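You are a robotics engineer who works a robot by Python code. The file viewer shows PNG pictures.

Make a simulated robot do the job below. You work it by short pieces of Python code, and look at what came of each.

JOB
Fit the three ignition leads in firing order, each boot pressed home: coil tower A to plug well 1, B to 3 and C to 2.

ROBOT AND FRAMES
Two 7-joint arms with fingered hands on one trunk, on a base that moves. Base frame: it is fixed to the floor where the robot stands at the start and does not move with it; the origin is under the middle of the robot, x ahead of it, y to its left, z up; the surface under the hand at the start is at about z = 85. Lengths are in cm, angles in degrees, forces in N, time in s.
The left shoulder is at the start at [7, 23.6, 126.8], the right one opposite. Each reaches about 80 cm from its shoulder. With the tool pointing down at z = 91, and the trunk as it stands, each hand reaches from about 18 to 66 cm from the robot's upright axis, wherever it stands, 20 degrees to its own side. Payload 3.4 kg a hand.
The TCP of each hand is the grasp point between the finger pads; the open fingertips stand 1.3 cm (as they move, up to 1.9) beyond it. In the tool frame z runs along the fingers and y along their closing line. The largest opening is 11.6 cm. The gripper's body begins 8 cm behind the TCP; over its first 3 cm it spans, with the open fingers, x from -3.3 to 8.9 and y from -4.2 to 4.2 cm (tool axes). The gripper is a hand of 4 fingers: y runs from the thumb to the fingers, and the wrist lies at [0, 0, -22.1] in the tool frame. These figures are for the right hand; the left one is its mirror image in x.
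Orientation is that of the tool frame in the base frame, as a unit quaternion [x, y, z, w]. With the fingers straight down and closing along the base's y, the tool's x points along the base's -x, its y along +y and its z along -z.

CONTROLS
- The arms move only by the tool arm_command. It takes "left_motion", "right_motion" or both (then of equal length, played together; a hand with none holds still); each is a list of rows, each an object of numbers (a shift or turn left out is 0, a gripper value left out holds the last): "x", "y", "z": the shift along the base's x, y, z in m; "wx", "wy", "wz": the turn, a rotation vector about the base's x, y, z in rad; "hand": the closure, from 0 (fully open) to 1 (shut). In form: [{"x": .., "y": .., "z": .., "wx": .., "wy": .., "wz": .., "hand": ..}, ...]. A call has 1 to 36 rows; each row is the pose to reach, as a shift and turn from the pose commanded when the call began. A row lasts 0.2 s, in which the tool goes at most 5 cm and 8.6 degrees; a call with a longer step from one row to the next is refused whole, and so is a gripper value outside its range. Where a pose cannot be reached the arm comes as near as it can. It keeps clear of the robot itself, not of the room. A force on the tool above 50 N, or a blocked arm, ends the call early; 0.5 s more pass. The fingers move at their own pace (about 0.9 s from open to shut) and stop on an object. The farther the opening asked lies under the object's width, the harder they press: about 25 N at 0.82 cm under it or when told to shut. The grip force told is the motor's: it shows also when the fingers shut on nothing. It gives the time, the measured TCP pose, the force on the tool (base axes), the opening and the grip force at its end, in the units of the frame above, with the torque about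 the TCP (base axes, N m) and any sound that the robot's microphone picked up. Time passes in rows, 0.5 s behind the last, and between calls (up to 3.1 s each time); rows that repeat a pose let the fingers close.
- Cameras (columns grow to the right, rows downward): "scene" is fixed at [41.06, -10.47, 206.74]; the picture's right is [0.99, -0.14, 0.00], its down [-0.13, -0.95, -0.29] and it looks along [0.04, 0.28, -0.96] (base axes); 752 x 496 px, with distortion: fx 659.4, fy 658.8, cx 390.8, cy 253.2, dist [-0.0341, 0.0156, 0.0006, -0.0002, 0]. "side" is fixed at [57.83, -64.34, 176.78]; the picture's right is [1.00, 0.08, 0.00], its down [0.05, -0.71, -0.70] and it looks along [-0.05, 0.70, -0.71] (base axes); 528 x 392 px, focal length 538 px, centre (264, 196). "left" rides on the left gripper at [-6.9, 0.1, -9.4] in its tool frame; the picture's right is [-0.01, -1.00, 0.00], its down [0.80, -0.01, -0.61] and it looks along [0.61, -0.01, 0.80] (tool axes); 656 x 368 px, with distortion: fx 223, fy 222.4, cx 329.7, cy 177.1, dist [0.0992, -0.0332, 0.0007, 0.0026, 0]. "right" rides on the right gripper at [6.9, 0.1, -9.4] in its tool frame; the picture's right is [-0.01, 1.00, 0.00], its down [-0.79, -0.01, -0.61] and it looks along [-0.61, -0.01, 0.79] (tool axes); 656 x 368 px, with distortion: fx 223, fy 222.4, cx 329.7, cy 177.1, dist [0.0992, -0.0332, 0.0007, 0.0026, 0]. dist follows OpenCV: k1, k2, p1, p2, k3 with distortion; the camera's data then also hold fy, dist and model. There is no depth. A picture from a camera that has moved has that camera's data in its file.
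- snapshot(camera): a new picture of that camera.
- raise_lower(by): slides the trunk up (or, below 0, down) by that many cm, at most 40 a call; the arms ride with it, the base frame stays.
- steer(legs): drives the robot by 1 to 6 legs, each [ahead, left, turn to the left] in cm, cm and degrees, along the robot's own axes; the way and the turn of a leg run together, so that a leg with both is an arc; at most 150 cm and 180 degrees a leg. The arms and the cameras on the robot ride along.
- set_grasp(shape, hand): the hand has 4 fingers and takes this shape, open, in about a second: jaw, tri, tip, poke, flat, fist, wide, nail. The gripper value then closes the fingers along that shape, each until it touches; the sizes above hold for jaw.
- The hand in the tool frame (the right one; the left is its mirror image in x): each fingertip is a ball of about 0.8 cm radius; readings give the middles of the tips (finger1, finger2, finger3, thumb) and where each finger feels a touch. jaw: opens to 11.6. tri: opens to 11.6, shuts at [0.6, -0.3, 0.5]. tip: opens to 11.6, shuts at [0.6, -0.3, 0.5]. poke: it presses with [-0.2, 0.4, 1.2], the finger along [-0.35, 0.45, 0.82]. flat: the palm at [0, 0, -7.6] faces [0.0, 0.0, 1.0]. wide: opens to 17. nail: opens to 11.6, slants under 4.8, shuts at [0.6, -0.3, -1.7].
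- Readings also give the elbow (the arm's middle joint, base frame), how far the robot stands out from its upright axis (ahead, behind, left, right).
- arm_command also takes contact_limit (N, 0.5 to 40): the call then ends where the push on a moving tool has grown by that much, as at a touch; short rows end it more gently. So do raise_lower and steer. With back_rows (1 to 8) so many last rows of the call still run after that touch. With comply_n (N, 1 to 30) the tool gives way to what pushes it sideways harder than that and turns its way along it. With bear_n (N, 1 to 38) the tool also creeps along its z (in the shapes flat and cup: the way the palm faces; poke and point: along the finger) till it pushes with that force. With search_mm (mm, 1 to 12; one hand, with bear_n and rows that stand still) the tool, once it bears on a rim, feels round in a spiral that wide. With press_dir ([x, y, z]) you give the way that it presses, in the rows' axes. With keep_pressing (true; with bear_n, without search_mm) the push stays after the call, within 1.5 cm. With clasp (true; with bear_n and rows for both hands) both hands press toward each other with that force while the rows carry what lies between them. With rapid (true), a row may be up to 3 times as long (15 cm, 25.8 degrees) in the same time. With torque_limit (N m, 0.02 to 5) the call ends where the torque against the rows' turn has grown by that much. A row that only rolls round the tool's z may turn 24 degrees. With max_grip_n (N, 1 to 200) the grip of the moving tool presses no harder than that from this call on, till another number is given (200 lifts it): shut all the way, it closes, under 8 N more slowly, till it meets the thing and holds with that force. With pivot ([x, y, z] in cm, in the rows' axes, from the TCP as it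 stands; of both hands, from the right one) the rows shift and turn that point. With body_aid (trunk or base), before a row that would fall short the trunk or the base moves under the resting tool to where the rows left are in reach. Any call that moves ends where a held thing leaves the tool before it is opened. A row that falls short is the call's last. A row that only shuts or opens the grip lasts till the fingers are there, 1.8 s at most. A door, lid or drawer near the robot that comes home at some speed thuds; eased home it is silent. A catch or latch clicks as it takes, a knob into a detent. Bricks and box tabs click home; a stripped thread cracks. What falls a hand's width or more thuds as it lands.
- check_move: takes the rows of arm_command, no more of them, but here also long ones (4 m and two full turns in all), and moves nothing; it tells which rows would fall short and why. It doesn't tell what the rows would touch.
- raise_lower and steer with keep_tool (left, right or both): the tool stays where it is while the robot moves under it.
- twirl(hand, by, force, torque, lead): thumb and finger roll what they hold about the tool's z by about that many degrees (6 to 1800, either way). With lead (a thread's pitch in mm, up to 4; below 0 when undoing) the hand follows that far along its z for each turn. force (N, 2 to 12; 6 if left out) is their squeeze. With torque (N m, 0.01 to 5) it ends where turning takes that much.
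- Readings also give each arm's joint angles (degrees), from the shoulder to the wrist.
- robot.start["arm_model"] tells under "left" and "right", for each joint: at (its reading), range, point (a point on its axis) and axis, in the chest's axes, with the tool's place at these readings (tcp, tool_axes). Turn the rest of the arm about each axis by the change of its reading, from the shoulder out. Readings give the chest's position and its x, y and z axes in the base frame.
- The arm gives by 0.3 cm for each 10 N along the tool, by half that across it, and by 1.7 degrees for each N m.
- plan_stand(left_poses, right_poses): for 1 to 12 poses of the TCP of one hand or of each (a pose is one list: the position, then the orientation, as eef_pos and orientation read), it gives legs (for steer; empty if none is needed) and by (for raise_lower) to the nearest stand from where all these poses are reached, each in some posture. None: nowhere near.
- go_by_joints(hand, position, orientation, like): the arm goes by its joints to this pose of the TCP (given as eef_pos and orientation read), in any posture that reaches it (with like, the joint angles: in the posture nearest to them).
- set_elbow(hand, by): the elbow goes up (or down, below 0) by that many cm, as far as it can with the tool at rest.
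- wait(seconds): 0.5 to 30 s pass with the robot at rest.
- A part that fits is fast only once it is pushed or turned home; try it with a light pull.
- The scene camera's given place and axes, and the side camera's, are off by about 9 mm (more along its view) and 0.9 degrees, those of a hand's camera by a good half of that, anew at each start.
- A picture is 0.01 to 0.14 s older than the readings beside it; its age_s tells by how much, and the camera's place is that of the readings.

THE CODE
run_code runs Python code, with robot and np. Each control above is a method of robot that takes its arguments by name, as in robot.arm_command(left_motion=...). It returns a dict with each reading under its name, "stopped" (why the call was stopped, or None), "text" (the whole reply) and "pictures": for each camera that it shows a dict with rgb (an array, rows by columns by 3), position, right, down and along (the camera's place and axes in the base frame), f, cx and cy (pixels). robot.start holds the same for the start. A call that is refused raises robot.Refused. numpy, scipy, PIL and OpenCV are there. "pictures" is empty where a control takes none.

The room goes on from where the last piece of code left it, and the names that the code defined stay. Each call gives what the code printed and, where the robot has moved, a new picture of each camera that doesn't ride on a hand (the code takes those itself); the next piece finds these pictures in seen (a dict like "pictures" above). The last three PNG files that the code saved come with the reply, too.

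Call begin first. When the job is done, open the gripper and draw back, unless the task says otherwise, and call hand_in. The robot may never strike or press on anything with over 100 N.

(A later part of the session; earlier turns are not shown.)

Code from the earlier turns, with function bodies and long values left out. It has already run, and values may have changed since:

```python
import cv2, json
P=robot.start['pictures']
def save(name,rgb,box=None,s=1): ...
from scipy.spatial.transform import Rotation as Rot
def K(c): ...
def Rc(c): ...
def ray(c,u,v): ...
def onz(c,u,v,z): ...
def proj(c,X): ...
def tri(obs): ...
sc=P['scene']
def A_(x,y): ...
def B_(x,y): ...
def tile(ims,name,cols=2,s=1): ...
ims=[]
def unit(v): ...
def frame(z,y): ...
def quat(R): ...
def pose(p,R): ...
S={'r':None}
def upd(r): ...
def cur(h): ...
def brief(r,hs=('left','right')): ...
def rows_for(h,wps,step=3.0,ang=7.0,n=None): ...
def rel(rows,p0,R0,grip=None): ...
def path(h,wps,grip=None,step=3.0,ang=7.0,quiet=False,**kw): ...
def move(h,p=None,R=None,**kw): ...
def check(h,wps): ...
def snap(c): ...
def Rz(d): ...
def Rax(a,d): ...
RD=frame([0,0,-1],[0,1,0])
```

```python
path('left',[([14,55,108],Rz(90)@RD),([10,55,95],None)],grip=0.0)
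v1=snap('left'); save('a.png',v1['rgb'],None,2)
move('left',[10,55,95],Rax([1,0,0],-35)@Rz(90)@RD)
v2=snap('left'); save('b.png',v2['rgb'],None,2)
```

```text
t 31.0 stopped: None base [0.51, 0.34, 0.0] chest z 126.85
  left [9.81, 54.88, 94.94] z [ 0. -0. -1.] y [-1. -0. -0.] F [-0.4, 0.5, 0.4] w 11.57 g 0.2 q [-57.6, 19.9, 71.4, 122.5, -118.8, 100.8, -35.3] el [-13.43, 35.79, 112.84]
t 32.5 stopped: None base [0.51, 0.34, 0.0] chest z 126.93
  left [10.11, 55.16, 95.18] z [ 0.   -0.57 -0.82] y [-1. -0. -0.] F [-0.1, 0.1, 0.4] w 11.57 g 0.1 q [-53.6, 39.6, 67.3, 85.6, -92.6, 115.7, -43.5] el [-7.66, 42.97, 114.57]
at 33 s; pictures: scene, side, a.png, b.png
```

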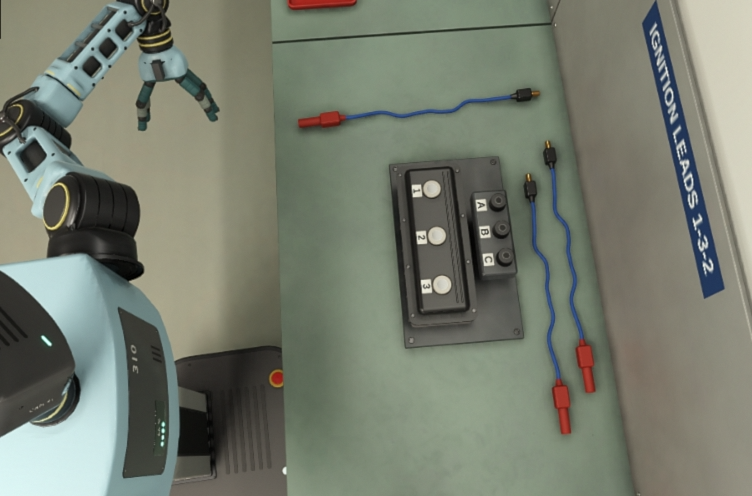

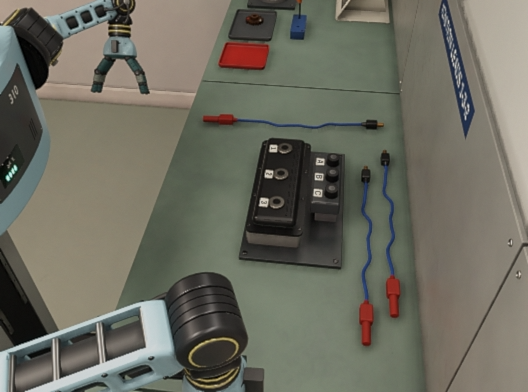

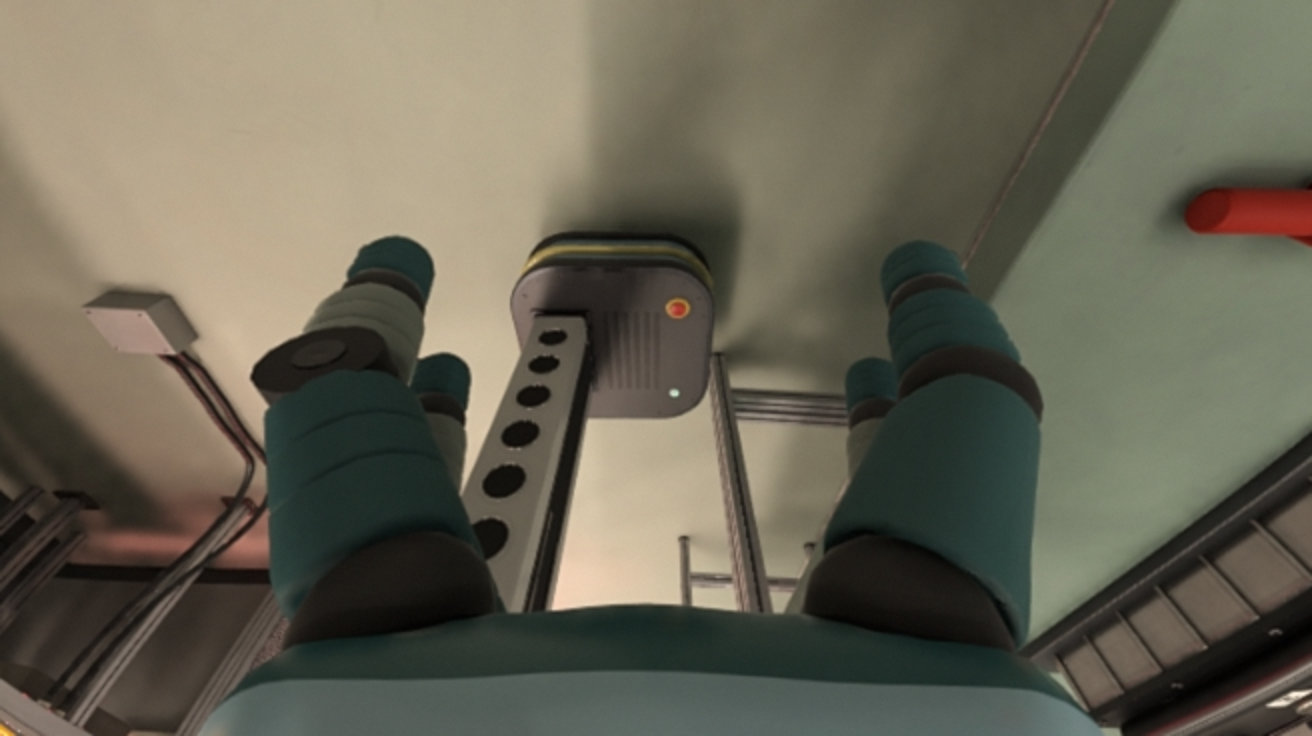

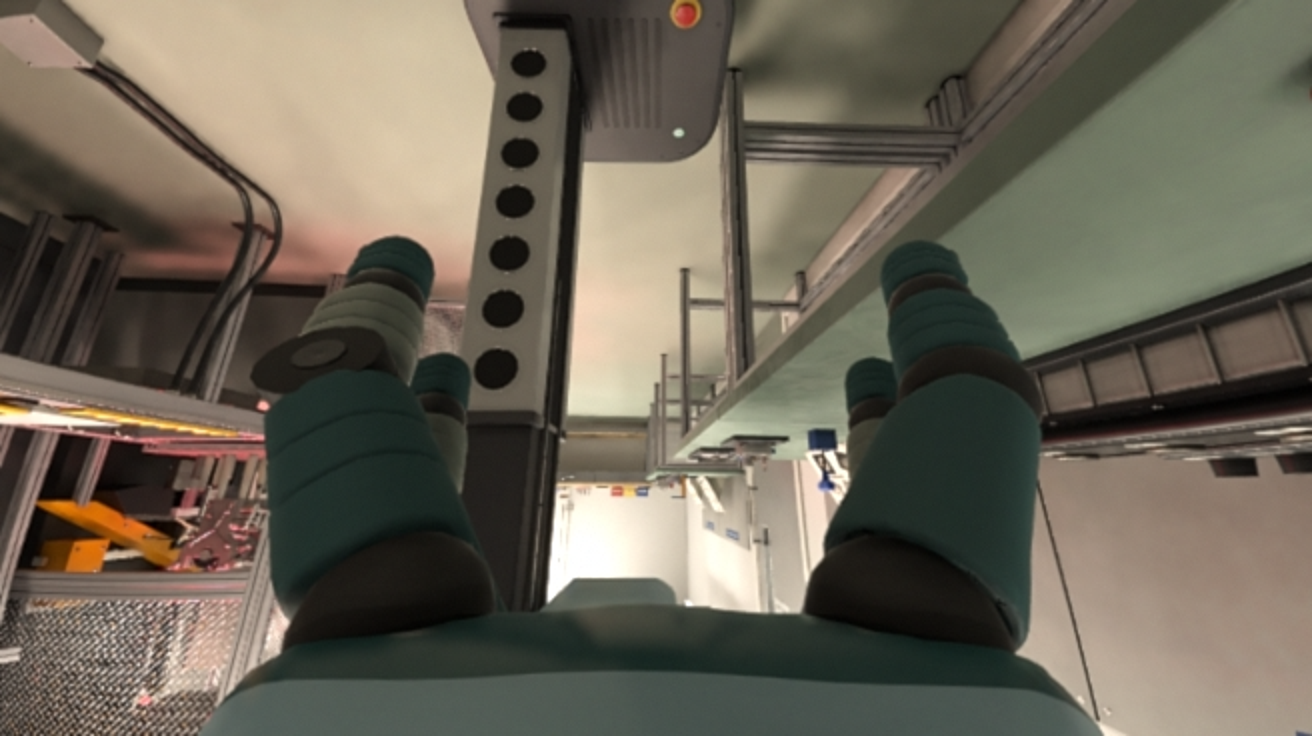

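```python
def ony(c,u,v,y):
    o,w=ray(c,u,v); return o+w*(y-o[1])/w[1]
def onx(c,u,v,x):
    o,w=ray(c,u,v); return o+w*(x-o[0])/w[0]
print('leg',onz(v1,718/2,355/2,0),onz(v2,736/2,70/2,0))
print('base',tri([(v1,678/2,308/2),(sc,277,379)]),tri([(v1,674/2,393/2),(sc,285,470)]))
print('base front',onz(v1,714/2,300/2,20),onz(v1,714/2,300/2,15),'side',onz(v1,620/2,232/2,5),onz(v1,620/2,418/2,22))
print('col',tri([(v1,585/2,318/2),(sc,207,393)]), ony(v2,545/2,415/2,8), ony(v2,565/2,425/2,-8))
for y in (12,6,0): print('trunk bottom',ony(v2,660/2,578/2,y),ony(v2,578/2,578/2,y))
print('table edge',onz(v1,1170/2,5/2,85),onz(v1,1000/2,290/2,85),onz(v2,1225/2,5/2,85),onz(v2,800/2,345/2,85))
print('far leg',onz(v1,1100/2,20/2,0), onz(v1,975/2,250/2,0))
```

```text
leg [ 28.42 -18.4    0.  ] [ 28.83 -18.69   0.  ]
base (array([13.8 , 12.71, 24.93]), [0.85, 0.85]) (array([ 13.67, -11.24,  24.87]), [0.85, 0.85])
base front [22.64 12.05 20.  ] [23.39  9.11 15.  ] side [ 1.65 21.12  5.  ] [  0.83 -22.42  22.  ]
col (array([-5.23, 11.22, 26.44]), [0.6, 0.6]) [-4.35  8.   88.76] [-4.94 -8.   87.64]
trunk bottom [ 10.56  12.   107.  ] [  1.75  12.   106.97]
trunk bottom [ 10.6   6.  107.9] [  0.82   6.   107.87]
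trunk bottom [ 10.65   0.   108.81] [ -0.11   0.   108.77]
table edge [26.66 61.4  85.  ] [26.24 50.79 85.  ] [26.46 56.1  85.  ] [23.77 25.54 85.  ]
far leg [89.  57.9  0. ] [86.92 14.09  0.  ]
at 33 s; pictures: none, as the robot has not moved
```

```python
path('left',[([10,55,110],Rz(90)@RD),([30,40,114],Rz(0)@RD)])
r=upd(robot.steer(legs=[[0,22,0]])); brief(r)
r=upd(robot.steer(legs=[[18.5,0,0]],contact_limit=10)); brief(r)
```

```text
OFF TARGET [ 30.  40. 114.]
t 34.2 stopped: None base [0.51, 0.34, 0.0] chest z 126.96
  left [10.04, 54.89, 107.18] z [ 0.   -0.1  -0.99] y [-1.   -0.01 -0.  ] F [-0.2, 0.0, 0.9] w 11.57 g 0.0 q [-66.1, 31.4, 91.7, 120.5, -95.5, 115.1, -28.0] el [-12.7, 40.42, 118.21]
  >> left hand out of reach, approached as far as the arm can: row 5 (row 5: joint 1, 6 at its end (1 is at the shoulder); short by 2.7 cm and 6.0 degrees)
t 35.8 stopped: None base [0.33, 22.21, 0.0] chest z 127.0
  left [9.98, 77.26, 106.95] z [ 0.   -0.11 -0.99] y [-1. -0. -0.] F [0.6, 1.0, 0.1] w 11.57 g 0.1 q [-66.1, 31.3, 91.9, 121.0, -95.3, 115.3, -27.7] el [-13.09, 62.24, 118.4]
  right [50.03, -16.81, 113.08] z [-0. -0. -1.] y [ 0.  1. -0.] F [0.3, 0.0, 0.8] w 11.6 g 0.1 q [99.5, 64.9, -88.7, 84.7, -86.8, 100.3, 110.2] el [21.15, -25.15, 129.24]
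t 39.9 stopped: None base [18.55, 22.07, -0.0] chest z 126.88
  left [28.59, 76.9, 107.19] z [ 0.   -0.1  -0.99] y [-1. -0.  0.] F [-0.7, 0.4, -0.1] w 11.57 g 0.1 q [-66.1, 31.4, 91.7, 120.5, -95.5, 115.2, -28.1] el [5.68, 62.46, 118.25]
  right [68.68, -17.31, 112.7] z [ 0.  0. -1.] y [0. 1. 0.] F [0.2, 0.8, 0.0] w 11.6 g 0.1 q [99.6, 64.9, -88.6, 85.0, -86.8, 100.4, 110.6] el [39.5, -24.97, 129.33]
at 40 s; pictures: scene, side
```

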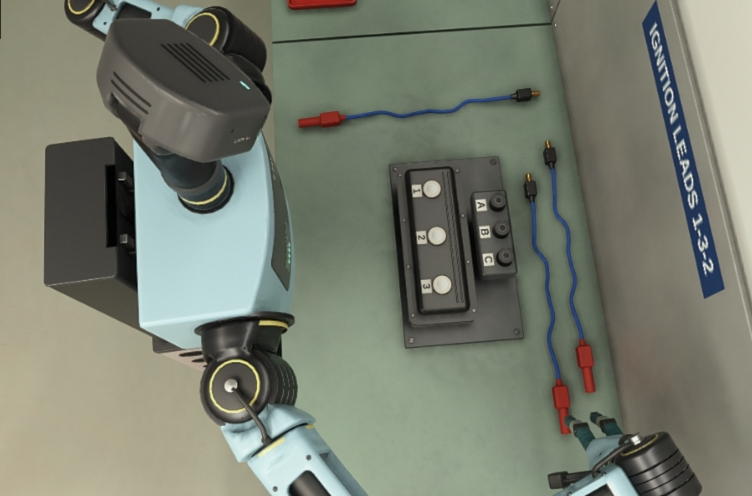

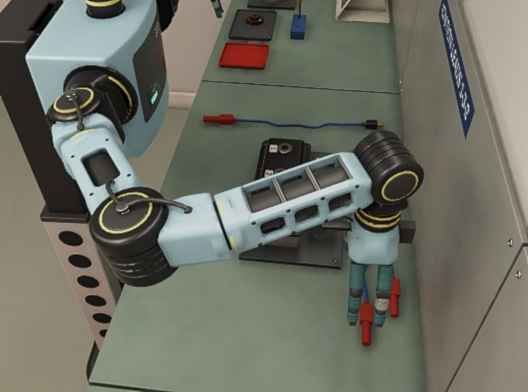

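```python
from scipy.optimize import least_squares
AM=robot.start['arm_model']
def fk(h,q,chest=None):
    m=AM[h]; R=np.eye(3); t=np.zeros(3); pts=[]
    for i in range(7):
        a=unit(m['axis'][i]); p=np.array(m['point'][i])
        pts.append(R@p+t)
        Ri=Rot.from_rotvec(a*np.radians(q[i]-m['at'][i])).as_matrix()
        t=R@(p-Ri@p)+t; R=R@Ri
    T=R@np.array(m['tcp'])+t; Ro=R@np.array(m['tool_axes']).T
    if chest is None: cp=np.array(S['r']['chest position']); cR=np.array(S['r']['chest axes']).T
    else: cp,cR=chest
    return cR@T+cp, cR@Ro, np.array(pts)@cR.T+cp
def ik(h,p,R,q0=None,chest=None,w=0.002):
    lo,hi=np.array(AM[h]['range']).T
    q0=np.array(S['r'][h+'_joint angles'] if q0 is None else q0,float)
    def f(q):
        T,Ro,_=fk(h,q,chest)
        return np.r_[T-p,20*Rot.from_matrix(Ro@R.T).as_rotvec(),w*(q-q0)]
    s=least_squares(f,np.clip(q0,lo+4,hi-4),bounds=(lo+3,hi-3))
    return s.x,np.linalg.norm(s.fun[:6])
def iks(h,p,R,chest=None,n=14,show=4):
    lo,hi=np.array(AM[h]['range']).T; rng=np.random.default_rng(0); out=[]
    for k in range(n):
        q0=None if k==0 else lo+(hi-lo)*(0.2+0.6*rng.random(7))
        q,e=ik(h,np.array(p,float),R,q0,chest)
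        if e<0.3: out.append((min(np.min(q-lo),np.min(hi-q)),q))
    out.sort(key=lambda x:-x[0])
    for mg,q in out[:show]: print('   m',round(mg),q.round(0),'el',fk(h,q,chest)[2][3].round(0))
    if not out and show: print('   none')
    return out
for h in ('left','right'):
    T,Ro,pp=fk(h,S['r'][h+'_joint angles']); print(T,cur(h)[0],pp[3])
check('left',[([45,72,106],Rz(60)@RD),([58,50,108],RD)])
```

```text
[ 28.42  76.97 107.13] [ 28.59  76.9  107.19] [  5.49  62.39 118.1 ]
[ 68.44 -17.35 112.86] [ 68.68 -17.31 112.7 ] [ 39.48 -25.07 129.35]
every row is in reach
left fingertips at the last pose, as now bent (base frame): [[60.0, 56.6, 107.5], [56.2, 56.6, 107.5], [56.2, 43.4, 107.5], [60.0, 43.4, 107.5]]
at 40 s; pictures: scene, side
```

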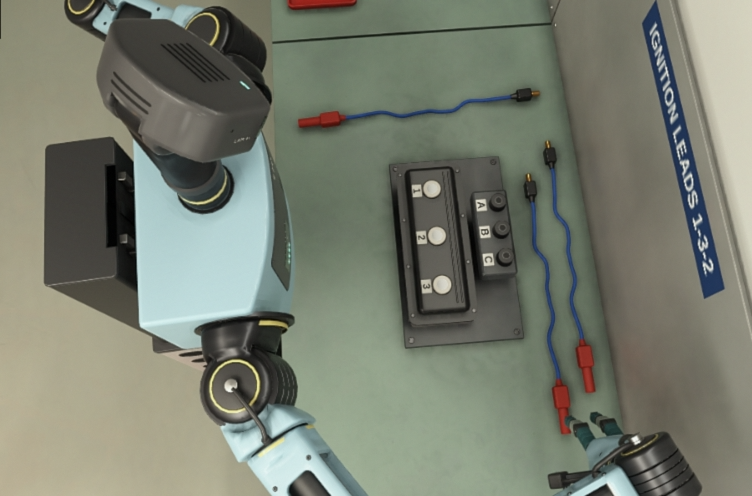

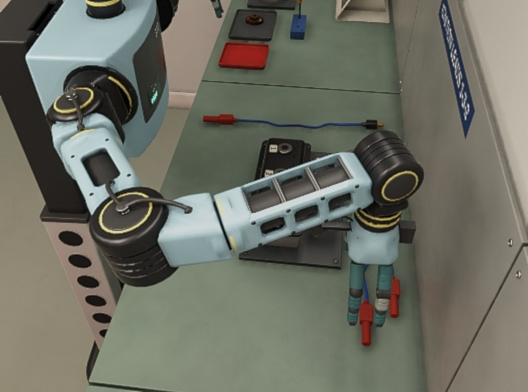

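```python
path('left',[([45,72,106],Rz(60)@RD),([58,50,108],RD)])
V={'left':[],'right':[]}
def grab(h):
    c=snap(h); c=dict(c); c['tcp']=cur(h); V[h].append(c); return c
def look(h,target,d,dist,side,off=20):
    # camera at target+dist*d; side: direction (from hand axis) in which the camera stands out
    d=unit(d); v=-d; s=np.array(side,float); s=unit(s-v*(s@v))
    z=v*np.cos(np.radians(off))+s*np.sin(np.radians(off)); xc=s*np.cos(np.radians(off))-v*np.sin(np.radians(off))
    x=xc if h=='right' else -xc
    R=np.column_stack([x,np.cross(z,x),z])
    return np.array(target)+dist*d-(6.9*xc-9.4*z),R
p,R=look('left',[60,26,94],[0,0.05,1],22,[1,0,0]); print(p,R[:,2])
check('left',[(p,R)])
move('left',p,R)
c=grab('left'); save('a.png',c['rgb'],None,2)
```

```text
t 44.2 stopped: None base [18.52, 22.07, -0.0] chest z 127.22
  left [58.15, 49.97, 107.91] z [ 0.  0. -1.] y [0. 1. 0.] F [-0.3, 0.5, 0.4] w 11.57 g 0.0 q [-48.6, 110.8, 50.0, 122.8, -78.9, 82.3, -42.1] el [35.59, 70.47, 133.72]
[ 56.73  26.54 104.79] [ 0.34 -0.05 -0.94]
left hand would fall short: row 3 (row 3: joint 1, 2 at its end (1 is at the shoulder); short by 2.0 cm and 2.0 degrees; another posture of the arm reaches the last pose; with body_aid the robot looks for a place from which the rows are in reach)
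left fingertips at the last pose, as now bent (base frame): [[58.6, 33.2, 104.7], [55.0, 33.1, 103.4], [55.0, 19.9, 104.1], [58.6, 20.0, 105.4]]
OFF TARGET [ 56.73  26.54 104.79]
t 46.3 stopped: None base [18.52, 22.07, -0.0] chest z 126.83
  left [56.68, 28.28, 105.24] z [ 0.31 -0.05 -0.95] y [ 0.    1.   -0.05] F [0.0, -0.8, -1.1] w 11.57 g 0.0 q [-65.4, 147.0, 67.2, 131.7, -99.7, 69.4, 10.2] el [47.97, 58.58, 136.06]
  >> left hand out of reach, approached as far as the arm can: row 8 (row 8: joint 1, 2 at its end (1 is at the shoulder); short by 1.9 cm and 2.0 degrees)
at 46 s; pictures: scene, side, a.png
```

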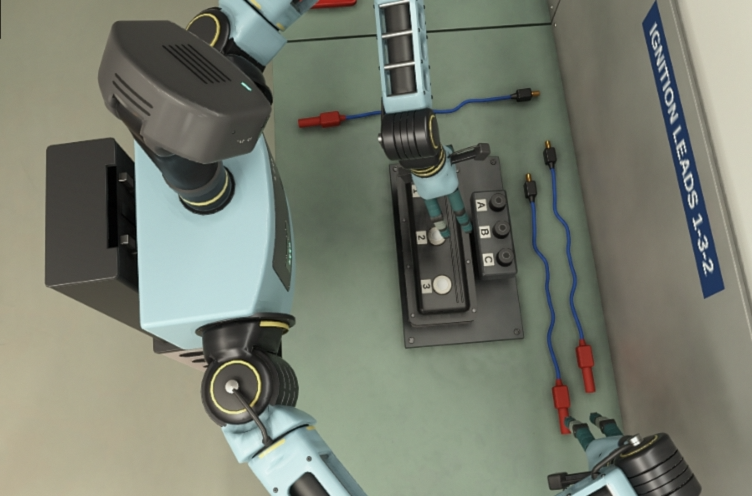

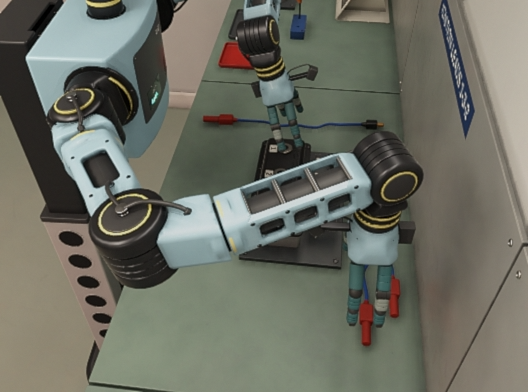

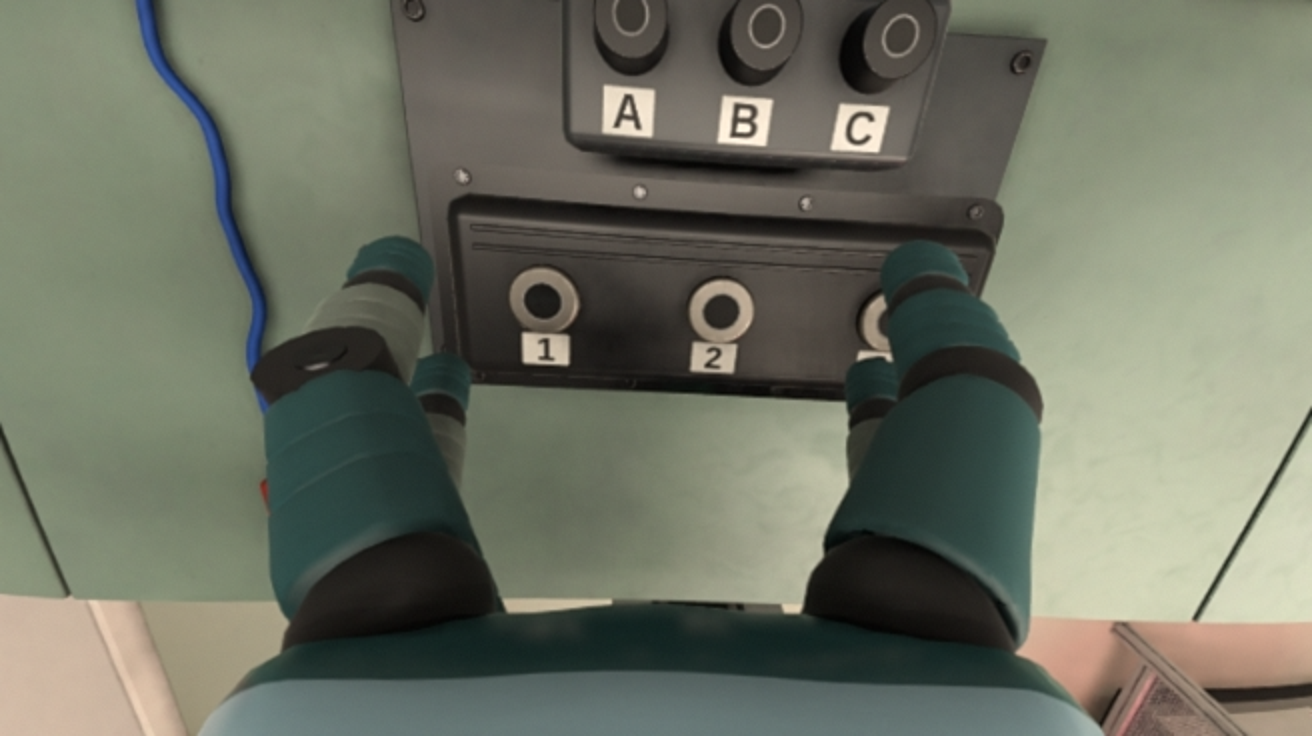

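```python
move('left',[62,50,110],RD)
o=iks('left',[62,50,110],RD,n=16,show=10)
```

```text
t 48.5 stopped: None base [18.52, 22.07, -0.0] chest z 127.01
  left [62.08, 50.23, 109.85] z [ 0.   -0.01 -1.  ] y [ 0.    1.   -0.01] F [-0.2, -0.1, -0.7] w 11.57 g 0.1 q [-44.8, 119.1, 46.4, 112.9, -72.1, 79.8, -47.8] el [37.42, 68.31, 136.39]
   m 21 [-45. 120.  47. 112. -72.  80. -48.] el [ 38.  68. 137.]
   m 20 [-35. 127.  34. 112. -65.  73. -50.] el [ 38.  67. 140.]
   m 19 [-34. 128.  31. 112. 117. -71. 129.] el [ 38.  66. 141.]
   m 17 [ 92.  66. -83. 112. -86.  98. -44.] el [ 39.  70. 128.]
   m 16 [-31. 131.  28. 112. -61.  69. -53.] el [ 38.  65. 142.]
   m 15 [ 87.  66. -77. 112. -87. 100. -44.] el [ 39.  70. 127.]
   m 13 [ 81.  65. -70. 112. -89. 102. -44.] el [ 39.  69. 126.]
   m 3 [-25. 144.  15. 112. -47.  59. -61.] el [ 37.  61. 146.]
   m 3 [-25. 144.  15. 112. 133. -58. 119.] el [ 37.  61. 146.]
   m 3 [-25. 144.  15. 112. -47.  58. -61.] el [ 37.  61. 146.]
at 49 s; pictures: scene, side
```

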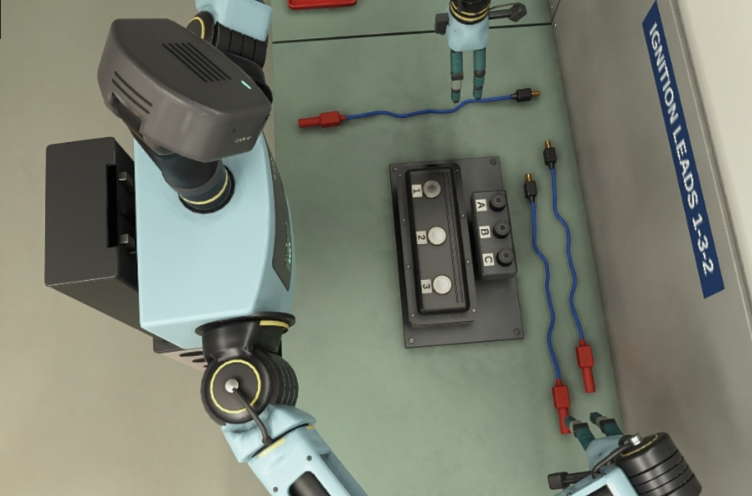

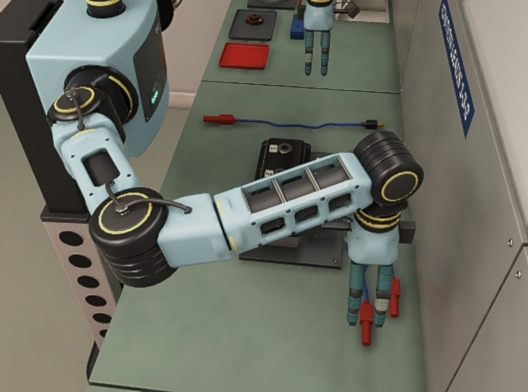

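```python
def jpath(h,q1,n=9):
    q0=np.array(S['r'][h+'_joint angles']); out=[]
    for s in np.linspace(0,1,n):
        T,Ro,pp=fk(h,q0+(np.array(q1)-q0)*s); out.append(T); print(T.round(0),'wrist',pp[5].round(0),'el',pp[3].round(0))
    return np.array(out)
q1=[92,66,-83,112,-86,98,-44]
T=jpath('left',q1)
if T[:,0].max()<74 and T[:,2].min()>102:
    r=upd(robot.go_by_joints(hand='left',position=[62,50,110],orientation=quat(RD),like=q1)); brief(r)
```

```text
[ 62.  50. 110.] wrist [ 62.  50. 132.] el [ 38.  69. 136.]
[ 61.  57. 111.] wrist [ 60.  56. 134.] el [ 33.  70. 136.]
[ 59.  61. 111.] wrist [ 58.  61. 134.] el [ 30.  72. 135.]
[ 58.  63. 110.] wrist [ 57.  64. 132.] el [ 28.  73. 132.]
[ 58.  61. 109.] wrist [ 57.  65. 131.] el [ 28.  73. 128.]
[ 59.  59. 108.] wrist [ 58.  63. 130.] el [ 30.  73. 126.]
[ 60.  55. 108.] wrist [ 60.  59. 129.] el [ 33.  72. 125.]
[ 61.  52. 108.] wrist [ 61.  55. 130.] el [ 36.  71. 125.]
[ 62.  50. 110.] wrist [ 62.  50. 132.] el [ 39.  70. 128.]
t 52.5 stopped: None base [18.52, 22.07, -0.0] chest z 126.99
  left [62.11, 49.93, 109.95] z [-0. -0. -1.] y [-0.  1. -0.] F [-0.9, 0.3, -0.7] w 11.57 g 0.0 q [87.7, 66.6, -78.1, 112.5, -86.9, 99.2, -43.8] el [38.95, 69.29, 127.07]
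  right [68.5, -17.34, 112.72] z [ 0.  0. -1.] y [0. 1. 0.] F [-0.3, -0.7, -0.6] w 11.6 g 0.1 q [100.0, 65.2, -89.3, 85.6, -86.6, 100.0, 110.7] el [39.54, -25.27, 129.4]
at 52 s; pictures: scene, side
```

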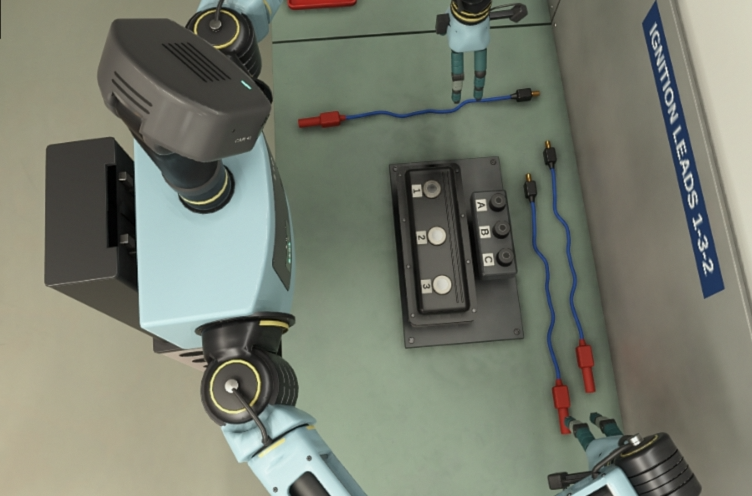

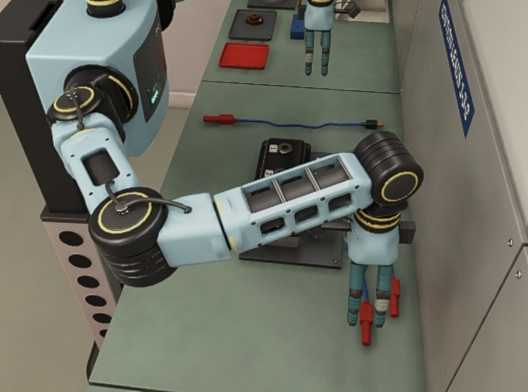

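```python
def go(h,wps,**kw):
    rows=rows_for(h,wps,8,20); p0,R0=cur(h)
    t=robot.check_move(**{h+'_motion':rel(rows,p0,R0)})['text']
    if not t.startswith('every row'):
        print('NOT MOVED',t.split('\n')[0]); return None
    return path(h,wps,**kw)
ims=[]
for tg,d,dist,side,off in [([61,26,94],[0,0.05,1],20,[1,0,0],30),([61,26,94],[-0.6,0.1,1],20,[1,0,0],25),([61,26,94],[0,0.7,1],21,[0,1,0],25),([61,26,94],[-0.1,0.1,1],20,[0,1,0],25),([61,26,94],[-0.3,0.5,1],21,[0.2,-1,0],25),([61,26,94],[-0.7,0.3,1],21,[-1,0.3,0],25)]:
    p,R=look('left',tg,d,dist,side,off); print(p,R[:,2])
    if go('left',[(p,R)]) is not None:
        robot.wait(seconds=0.5); upd(robot.wait(seconds=0.5)); ims.append(grab('left')['rgb'])
tile(ims,'a.png')
```

```text
[ 59.72  26.42 102.4 ] [ 0.5  -0.04 -0.86]
t 55.1 stopped: None base [18.52, 22.07, -0.0] chest z 126.57
  left [59.49, 26.37, 102.47] z [ 0.5  -0.04 -0.86] y [-0.    1.   -0.05] F [-0.1, 0.4, -0.5] w 11.57 g 0.1 q [79.9, 32.1, -91.7, 130.4, -131.7, 92.1, 8.7] el [49.82, 57.82, 122.15]
[ 54.65  26.62 100.15] [ 0.83 -0.06 -0.56]
t 57.7 stopped: None base [18.52, 22.07, -0.0] chest z 126.8
  left [54.63, 26.83, 100.25] z [ 0.83 -0.05 -0.56] y [-0.    1.   -0.09] F [-0.2, 0.1, 0.0] w 11.57 g 0.0 q [87.8, 16.6, -124.6, 140.8, -164.1, 106.0, 44.4] el [52.31, 51.27, 124.07]
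[ 61.    29.62 103.14] [ 0.   -0.17 -0.98]
t 62.8 stopped: None base [18.52, 22.07, -0.0] chest z 127.07
  left [60.89, 29.63, 102.98] z [ 0.   -0.16 -0.99] y [-1.   -0.01 -0.  ] F [0.0, 0.1, -0.1] w 11.57 g 0.1 q [80.7, 40.4, -83.8, 111.9, -93.7, 83.6, 71.3] el [48.15, 61.11, 123.97]
[ 60.13  24.58 102.7 ] [ 0.09  0.33 -0.94]
t 65.3 stopped: None base [18.52, 22.07, -0.0] chest z 127.17
  left [59.95, 24.71, 102.67] z [ 0.09  0.33 -0.94] y [-1.  -0.  -0.1] F [0.1, 0.1, 0.4] w 11.57 g 0.2 q [91.0, 9.8, -97.1, 96.3, -96.5, 101.8, 87.2] el [52.87, 47.71, 127.01]
[ 58.33  32.14 101.2 ] [ 0.27 -0.76 -0.59]
NOT MOVED left hand would fall short: row 6, 7, 8, 9 (row 6: joint 4, 5 at its end (1 is at the shoulder); short by 0.7 cm and 12.0 degrees; another posture of the arm reaches the last pose; with body_aid the robot looks for a place from which the rows are in reach)
[ 57.45  27.87 102.98] [ 0.18 -0.14 -0.97]
t 69.2 stopped: None base [18.52, 22.07, -0.0] chest z 127.61
  left [57.43, 27.91, 102.9] z [ 0.17 -0.15 -0.97] y [-0.29 -0.95  0.09] F [-0.7, 0.4, 0.5] w 11.57 g 0.0 q [81.4, 40.4, -87.7, 125.8, -106.8, 82.0, 159.6] el [47.82, 61.09, 124.5]
at 70 s; pictures: scene, side, a.png
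```

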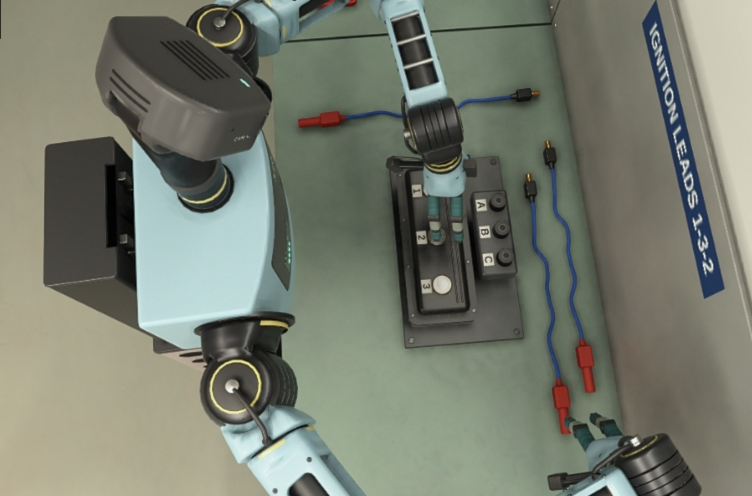

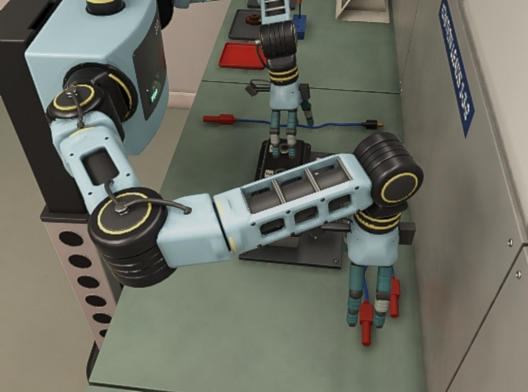

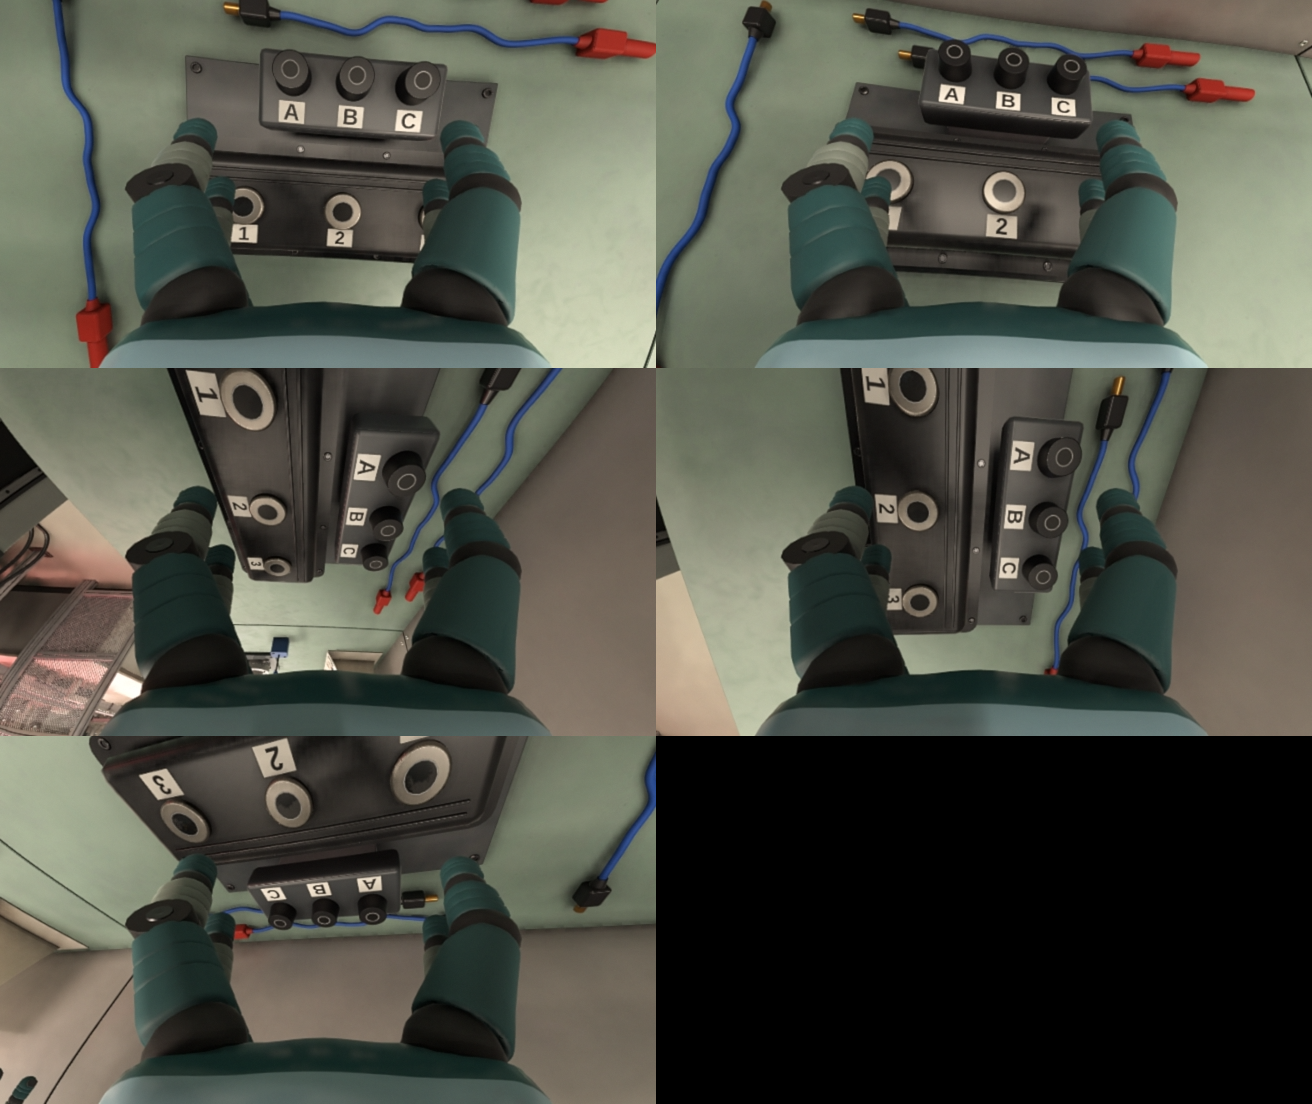

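```python
go('left',[([58,50,110],Rz(90)@RD),([58,55,108],RD)])
ims=[]
go('right',[([60,0,110],RD)])
for tg,d,dist,side,off in [([61,24,94],[-0.2,-0.1,1],21,[-1,0,0],22),([61,24,94],[-0.7,-0.3,1],21,[-1,-0.3,0],22),([61,24,94],[0,-0.7,1],21,[0,-1,0],25),([61,24,94],[-0.1,-0.1,1],20,[0,-1,0],25),([61,24,94],[0,-0.15,1],20,[1,-0.3,0],28),([61,24,94],[-0.5,-0.3,1],20,[1,-0.2,0],25)]:
    p,R=look('right',tg,d,dist,side,off); print(p,R[:,2])
    if go('right',[(p,R)]) is not None:
        upd(robot.wait(seconds=0.7)); ims.append(grab('right')['rgb'])
tile(ims,'a.png')
```

```text
t 76.0 stopped: None base [18.52, 22.07, -0.0] chest z 127.91
  left [57.99, 55.05, 107.86] z [ 0.   -0.01 -1.  ] y [ 0.    1.   -0.01] F [0.6, 1.0, 0.8] w 11.57 g 0.0 q [81.8, 80.9, -77.1, 120.6, -88.5, 94.5, -50.5] el [32.35, 72.4, 127.94]
t 78.7 stopped: None base [18.52, 22.07, -0.0] chest z 127.89
  right [60.02, 0.0, 110.17] z [ 0.  0. -1.] y [0. 1. 0.] F [0.3, 0.5, 1.1] w 11.6 g 0.0 q [96.4, 60.9, -88.8, 118.3, -84.0, 94.5, 147.8] el [41.52, -23.89, 129.86]
[ 61.93  23.   104.02] [-0.19  0.1  -0.98]
t 80.8 stopped: None base [18.52, 22.07, -0.0] chest z 127.99
  right [62.0, 23.09, 103.96] z [-0.19  0.09 -0.98] y [-0.    1.    0.09] F [0.4, 0.5, -0.2] w 11.6 g 0.0 q [86.8, 16.2, -89.8, 85.7, -81.0, 88.0, 158.6] el [52.67, -6.42, 126.4]
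[ 57.84  22.2  103.44] [ 0.22  0.15 -0.96]
t 83.1 stopped: None base [18.52, 22.07, -0.0] chest z 128.46
  right [57.67, 22.25, 103.39] z [ 0.22  0.16 -0.96] y [-0.28  0.95  0.09] F [0.3, -0.2, -0.1] w 11.6 g 0.1 q [89.6, 27.6, -96.5, 120.1, -107.5, 76.1, 169.2] el [51.16, -11.82, 127.89]
[ 61.    20.38 103.14] [ 0.    0.17 -0.98]
t 86.8 stopped: None base [18.52, 22.07, -0.0] chest z 128.4
  right [61.0, 20.36, 103.25] z [-0.    0.18 -0.98] y [-1.   -0.01  0.  ] F [-0.5, 0.1, 0.7] w 11.6 g 0.1 q [90.1, 29.1, -95.7, 105.2, -88.8, 74.6, 75.3] el [50.67, -12.23, 127.68]
[ 60.13  25.42 102.7 ] [ 0.09 -0.33 -0.94]
t 89.0 stopped: None base [18.52, 22.07, -0.0] chest z 128.31
  right [60.17, 25.3, 102.76] z [ 0.1  -0.33 -0.94] y [-0.99  0.   -0.11] F [-0.4, -0.2, -0.6] w 11.6 g 0.0 q [95.3, -4.0, -103.6, 83.0, -90.1, 95.7, 87.1] el [52.6, 2.99, 130.34]
[ 59.39  23.22 102.44] [ 0.45 -0.   -0.89]
t 92.5 stopped: None base [18.52, 22.07, -0.0] chest z 128.51
  right [59.35, 23.28, 102.42] z [ 0.45 -0.01 -0.89] y [-0.28 -0.95 -0.13] F [-0.4, 0.3, -1.4] w 11.6 g 0.1 q [104.0, 12.0, -112.5, 117.8, -113.5, 74.8, 39.8] el [52.15, -4.72, 134.03]
[ 55.29  22.5  100.61] [ 0.76  0.1  -0.64]
t 94.5 stopped: None base [18.52, 22.07, -0.0] chest z 128.51
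  right [55.4, 22.63, 100.68] z [ 0.76  0.1  -0.64] y [-0.18 -0.91 -0.37] F [0.2, 0.1, -0.4] w 11.6 g 0.0 q [99.6, 3.3, -125.1, 132.5, -147.7, 91.6, 73.0] el [53.01, -0.6, 131.7]
at 95 s; pictures: scene, side, a.png
```

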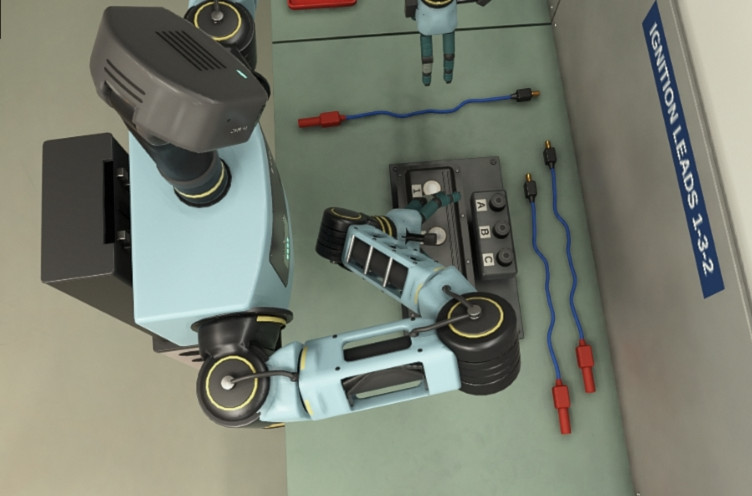

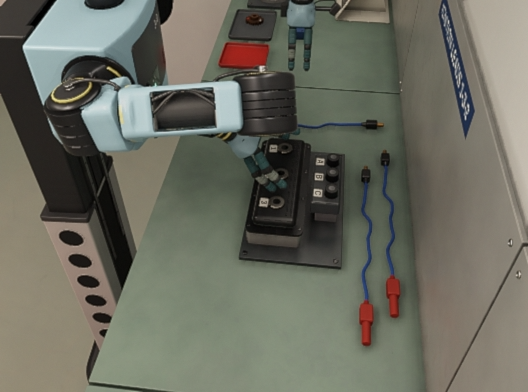

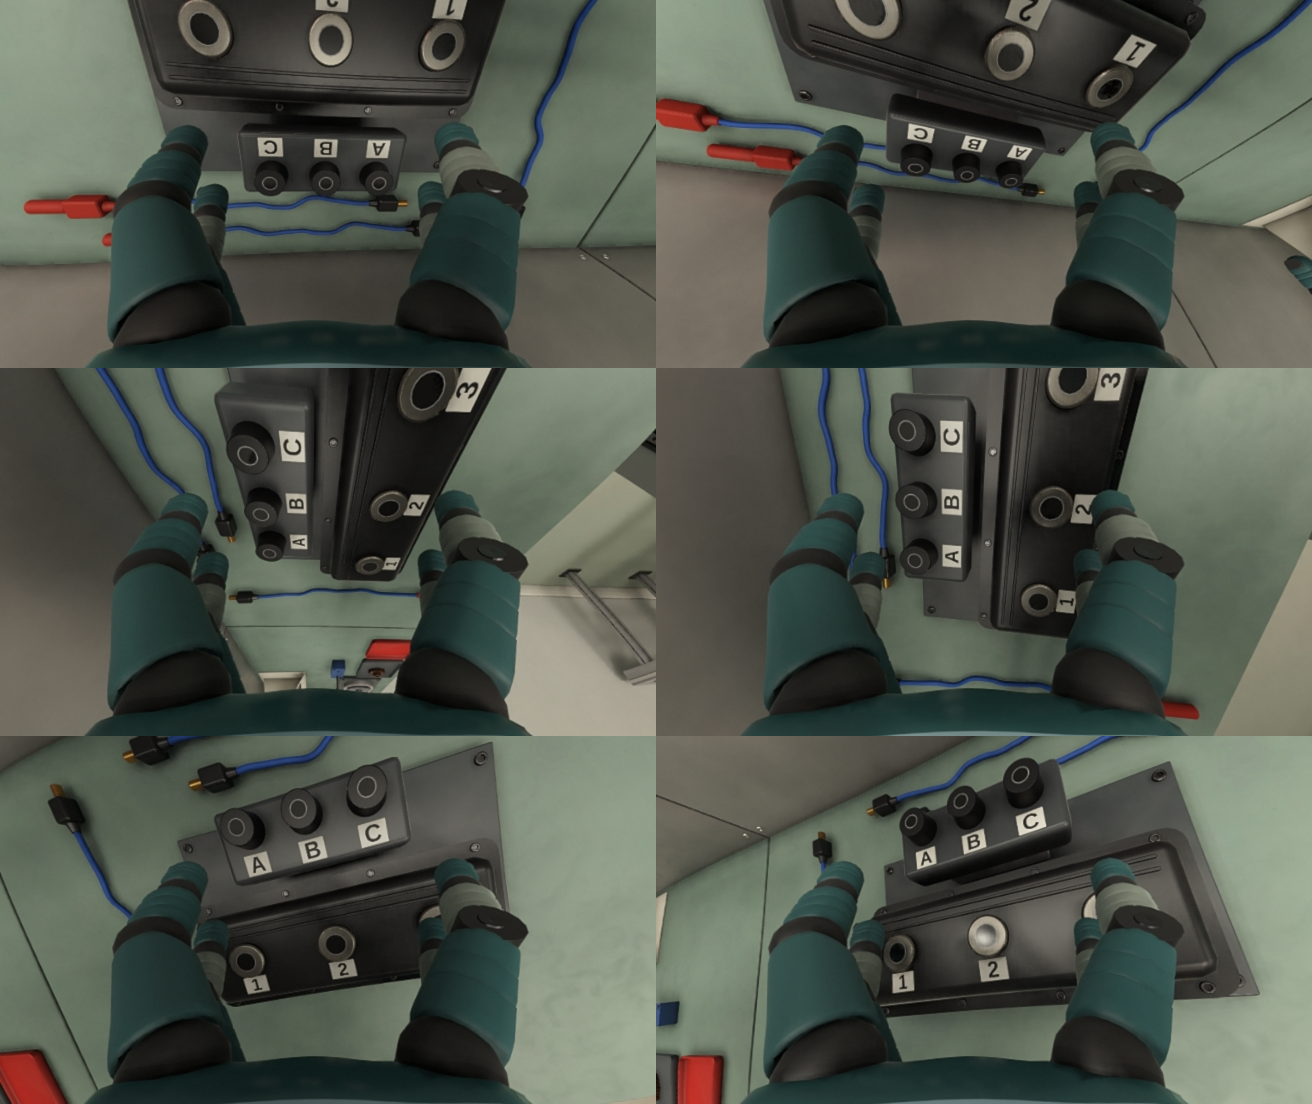

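```python
go('right',[([58,0,108],Rz(90)@RD)])
from scipy.ndimage import map_coordinates
from scipy.optimize import minimize
G={'w1':[55.23,34.8,93.13],'w2':[54.69,25.61,93.11],'w3':[54.17,16.44,93.3],'A':[66.53,30.06,95.1],'B':[66.23,24.81,95.1],'C':[65.95,19.63,95.1]}
raw={('left',0):(0,0,dict(A=(315,7),B=(383,12),C=(450,17),w1=(272,150),w2=(360,155))),
('left',1):(0,0,dict(A=(290,68),B=(356,74),C=(423,80),w2=(342,212))),
('left',2):(656,0,dict(A=(954,51),B=(1013,59),C=(1072,66),w2=(1003,191))),
('left',3):(0,368,dict(A=(406,481),B=(388,530),C=(376,564),w1=(248,399),w2=(266,510),w3=(276,567))),
('left',4):(656,368,dict(A=(1063,456),B=(1052,522),C=(1043,577),w1=(911,386),w2=(917,511),w3=(919,602))),
('left',5):(0,736,dict(A=(373,916),B=(323,919),C=(280,922),w1=(420,774),w2=(289,803),w3=(184,821))),
('right',0):(0,0,dict(A=(379,183),B=(325,183),C=(269,183),w1=(443,45),w2=(330,37),w3=(205,26))),
('right',1):(656,0,dict(A=(1010,181),B=(965,174),C=(915,167),w1=(1110,87),w2=(1009,56))),
('right',2):(0,368,dict(A=(268,552),B=(260,513),C=(247,455),w1=(370,566),w2=(388,507),w3=(428,390))),
('right',3):(656,368,dict(A=(914,560),B=(911,501),C=(907,430),w1=(1038,600),w2=(1050,507))),
('right',4):(0,736,dict(A=(237,827),B=(298,808),C=(366,787),w1=(246,961),w2=(336,944))),
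('right',5):(656,736,dict(A=(912,822),B=(961,801),C=(1021,775),w1=(899,953)))}
th=np.linspace(0,2*np.pi,48,endpoint=False); CI=np.c_[np.cos(th),np.sin(th),0*th]
def ringfit(c,uv,z,kind):
    g=c['rgb'].astype(float).mean(2); X0=onz(c,*uv,z)
    def samp(X,r):
        p=proj(c,X+CI*r); return map_coordinates(g,[p[:,1],p[:,0]],order=1,mode='nearest')
    def f(v):
        X=X0+[v[0],v[1],0]; r=v[2]
        if kind=='t': return -np.mean(samp(X,r)-.5*samp(X,r-.18)-.5*samp(X,r+.18))
        return -np.mean(samp(X,r+.07)-samp(X,r-.07))
    r0=0.68 if kind=='t' else 0.95
    best=min(([a,b,r0+d] for a in np.arange(-.24,.25,.06) for b in np.arange(-.24,.25,.06) for d in(-.06,0,.06)),key=f)
    s=minimize(f,best,method='Nelder-Mead',options=dict(initial_simplex=np.array(best)+np.r_[np.zeros((1,3)),np.eye(3)*.03],xatol=2e-3,fatol=1e-2))
    return proj(c,X0+[s.x[0],s.x[1],0])[0],s.x[2],-s.fun
OBS=[]
for (h,i),(ox,oy,d) in raw.items():
    for k,(u,v) in d.items():
        uv,r,sco=ringfit(V[h][i],(u-ox,v-oy),G[k][2],'w' if k[0]=='w' else 't'); OBS.append((h,i,k,uv,r,sco))
for k in G: print(k,[round(o[4],2) for o in OBS if o[2]==k])
def camfix(c,d):
    c=dict(c); R=Rc(c).T; c['position']=np.array(c['position'])+R@d[:3]; R=R@Rot.from_rotvec(d[3:]).as_matrix()
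    c['right'],c['down'],c['along']=R.T; return c
keys=list(G); vk=list(raw)
def unpack(x): return {k:x[3*i:3*i+3] for i,k in enumerate(keys)},{'left':x[18:24],'right':x[24:30]},{k:x[30+6*i:36+6*i] for i,k in enumerate(vk)}
def res(x):
    X,D,E=unpack(x); cs={k:camfix(V[k[0]][k[1]],D[k[0]]+E[k]) for k in vk}
    o=[(proj(cs[(h,i)],X[k])[0]-uv)/0.35 for h,i,k,uv,_,_ in OBS]
    return np.concatenate(o+[D[h]/np.r_[[.4]*3,[.008]*3] for h in D]+[E[k]/np.r_[[.07]*3,[.002]*3] for k in E])
s=least_squares(res,np.r_[np.concatenate([G[k] for k in keys]),np.zeros(12+6*len(vk))],loss='soft_l1',x_scale='jac')
X,D,E=unpack(s.x); print(X); print({h:(D[h][:3],np.degrees(D[h][3:])) for h in D}); print('rms',np.sqrt(np.mean((s.fun[:2*len(OBS)]*.35)**2)))
for k in E: print(k,E[k][:3],np.degrees(E[k][3:]))
```

```text
t 98.1 stopped: None base [18.52, 22.07, -0.0] chest z 128.55
  right [57.96, -0.1, 108.05] z [-0.  0. -1.] y [-1.    0.01  0.  ] F [-0.3, 0.3, 0.4] w 11.6 g 0.1 q [107.0, 63.3, -105.2, 124.0, -83.6, 85.6, 59.7] el [39.69, -24.92, 132.08]
w1 [np.float64(0.93), np.float64(0.98), np.float64(0.95), np.float64(0.97), np.float64(0.96), np.float64(0.96), np.float64(0.94), np.float64(0.95), np.float64(0.96), np.float64(0.96)]
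w2 [np.float64(0.97), np.float64(0.95), np.float64(1.0), np.float64(0.97), np.float64(0.94), np.float64(0.97), np.float64(1.0), np.float64(1.0), np.float64(0.96), np.float64(0.95), np.float64(0.96)]
w3 [np.float64(0.92), np.float64(0.94), np.float64(0.92), np.float64(0.96), np.float64(0.97)]
A [np.float64(0.65), np.float64(0.65), np.float64(0.65), np.float64(0.66), np.float64(0.65), np.float64(0.64), np.float64(0.66), np.float64(0.67), np.float64(0.67), np.float64(0.66), np.float64(0.66), np.float64(0.66)]
B [np.float64(0.65), np.float64(0.65), np.float64(0.66), np.float64(0.63), np.float64(0.64), np.float64(0.63), np.float64(0.66), np.float64(0.67), np.float64(0.68), np.float64(0.66), np.float64(0.66), np.float64(0.66)]
C [np.float64(0.65), np.float64(0.65), np.float64(0.64), np.float64(0.63), np.float64(0.64), np.float64(0.63), np.float64(0.66), np.float64(0.67), np.float64(0.67), np.float64(0.66), np.float64(0.65), np.float64(0.66)]
{'w1': array([55.59, 33.55, 94.78]), 'w2': array([55.04, 24.69, 94.78]), 'w3': array([54.49, 15.83, 94.77]), 'A': array([66.65, 29.05, 96.35]), 'B': array([66.33, 23.99, 96.34]), 'C': array([66.02, 18.93, 96.35])}
{'left': (array([ 0.18,  0.08, -0.46]), array([-0.31, -0.49, -0.14])), 'right': (array([ 0.32, -0.03, -0.15]), array([0.44, 0.57, 0.29]))}
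rms 0.07554860234615351
('left', 0) [ 0.   -0.04  0.16] [-0.   -0.02 -0.01]
('left', 1) [-0.02  0.11 -0.04] [-0.05 -0.01  0.01]
('left', 2) [ 0.04 -0.01 -0.05] [0.03 0.04 0.  ]
('left', 3) [-0.03 -0.    0.02] [-0.01 -0.03 -0.  ]
('left', 4) [-0.03 -0.07 -0.03] [ 0.06 -0.03 -0.01]
('left', 5) [0.06 0.04 0.01] [-0.04  0.03  0.  ]
('right', 0) [0.02 0.01 0.02] [-0.02  0.    0.04]
('right', 1) [-0.03 -0.02  0.05] [ 0.02 -0.02 -0.  ]
('right', 2) [-0.02 -0.08  0.02] [ 0.05  0.01 -0.04]
('right', 3) [-0.05  0.06 -0.03] [-0.03 -0.03 -0.01]
('right', 4) [ 0.05  0.01 -0.02] [-0.    0.01  0.05]
('right', 5) [ 0.04 -0.   -0.04] [ 0.01  0.04 -0.01]
at 98 s; pictures: scene, side
```

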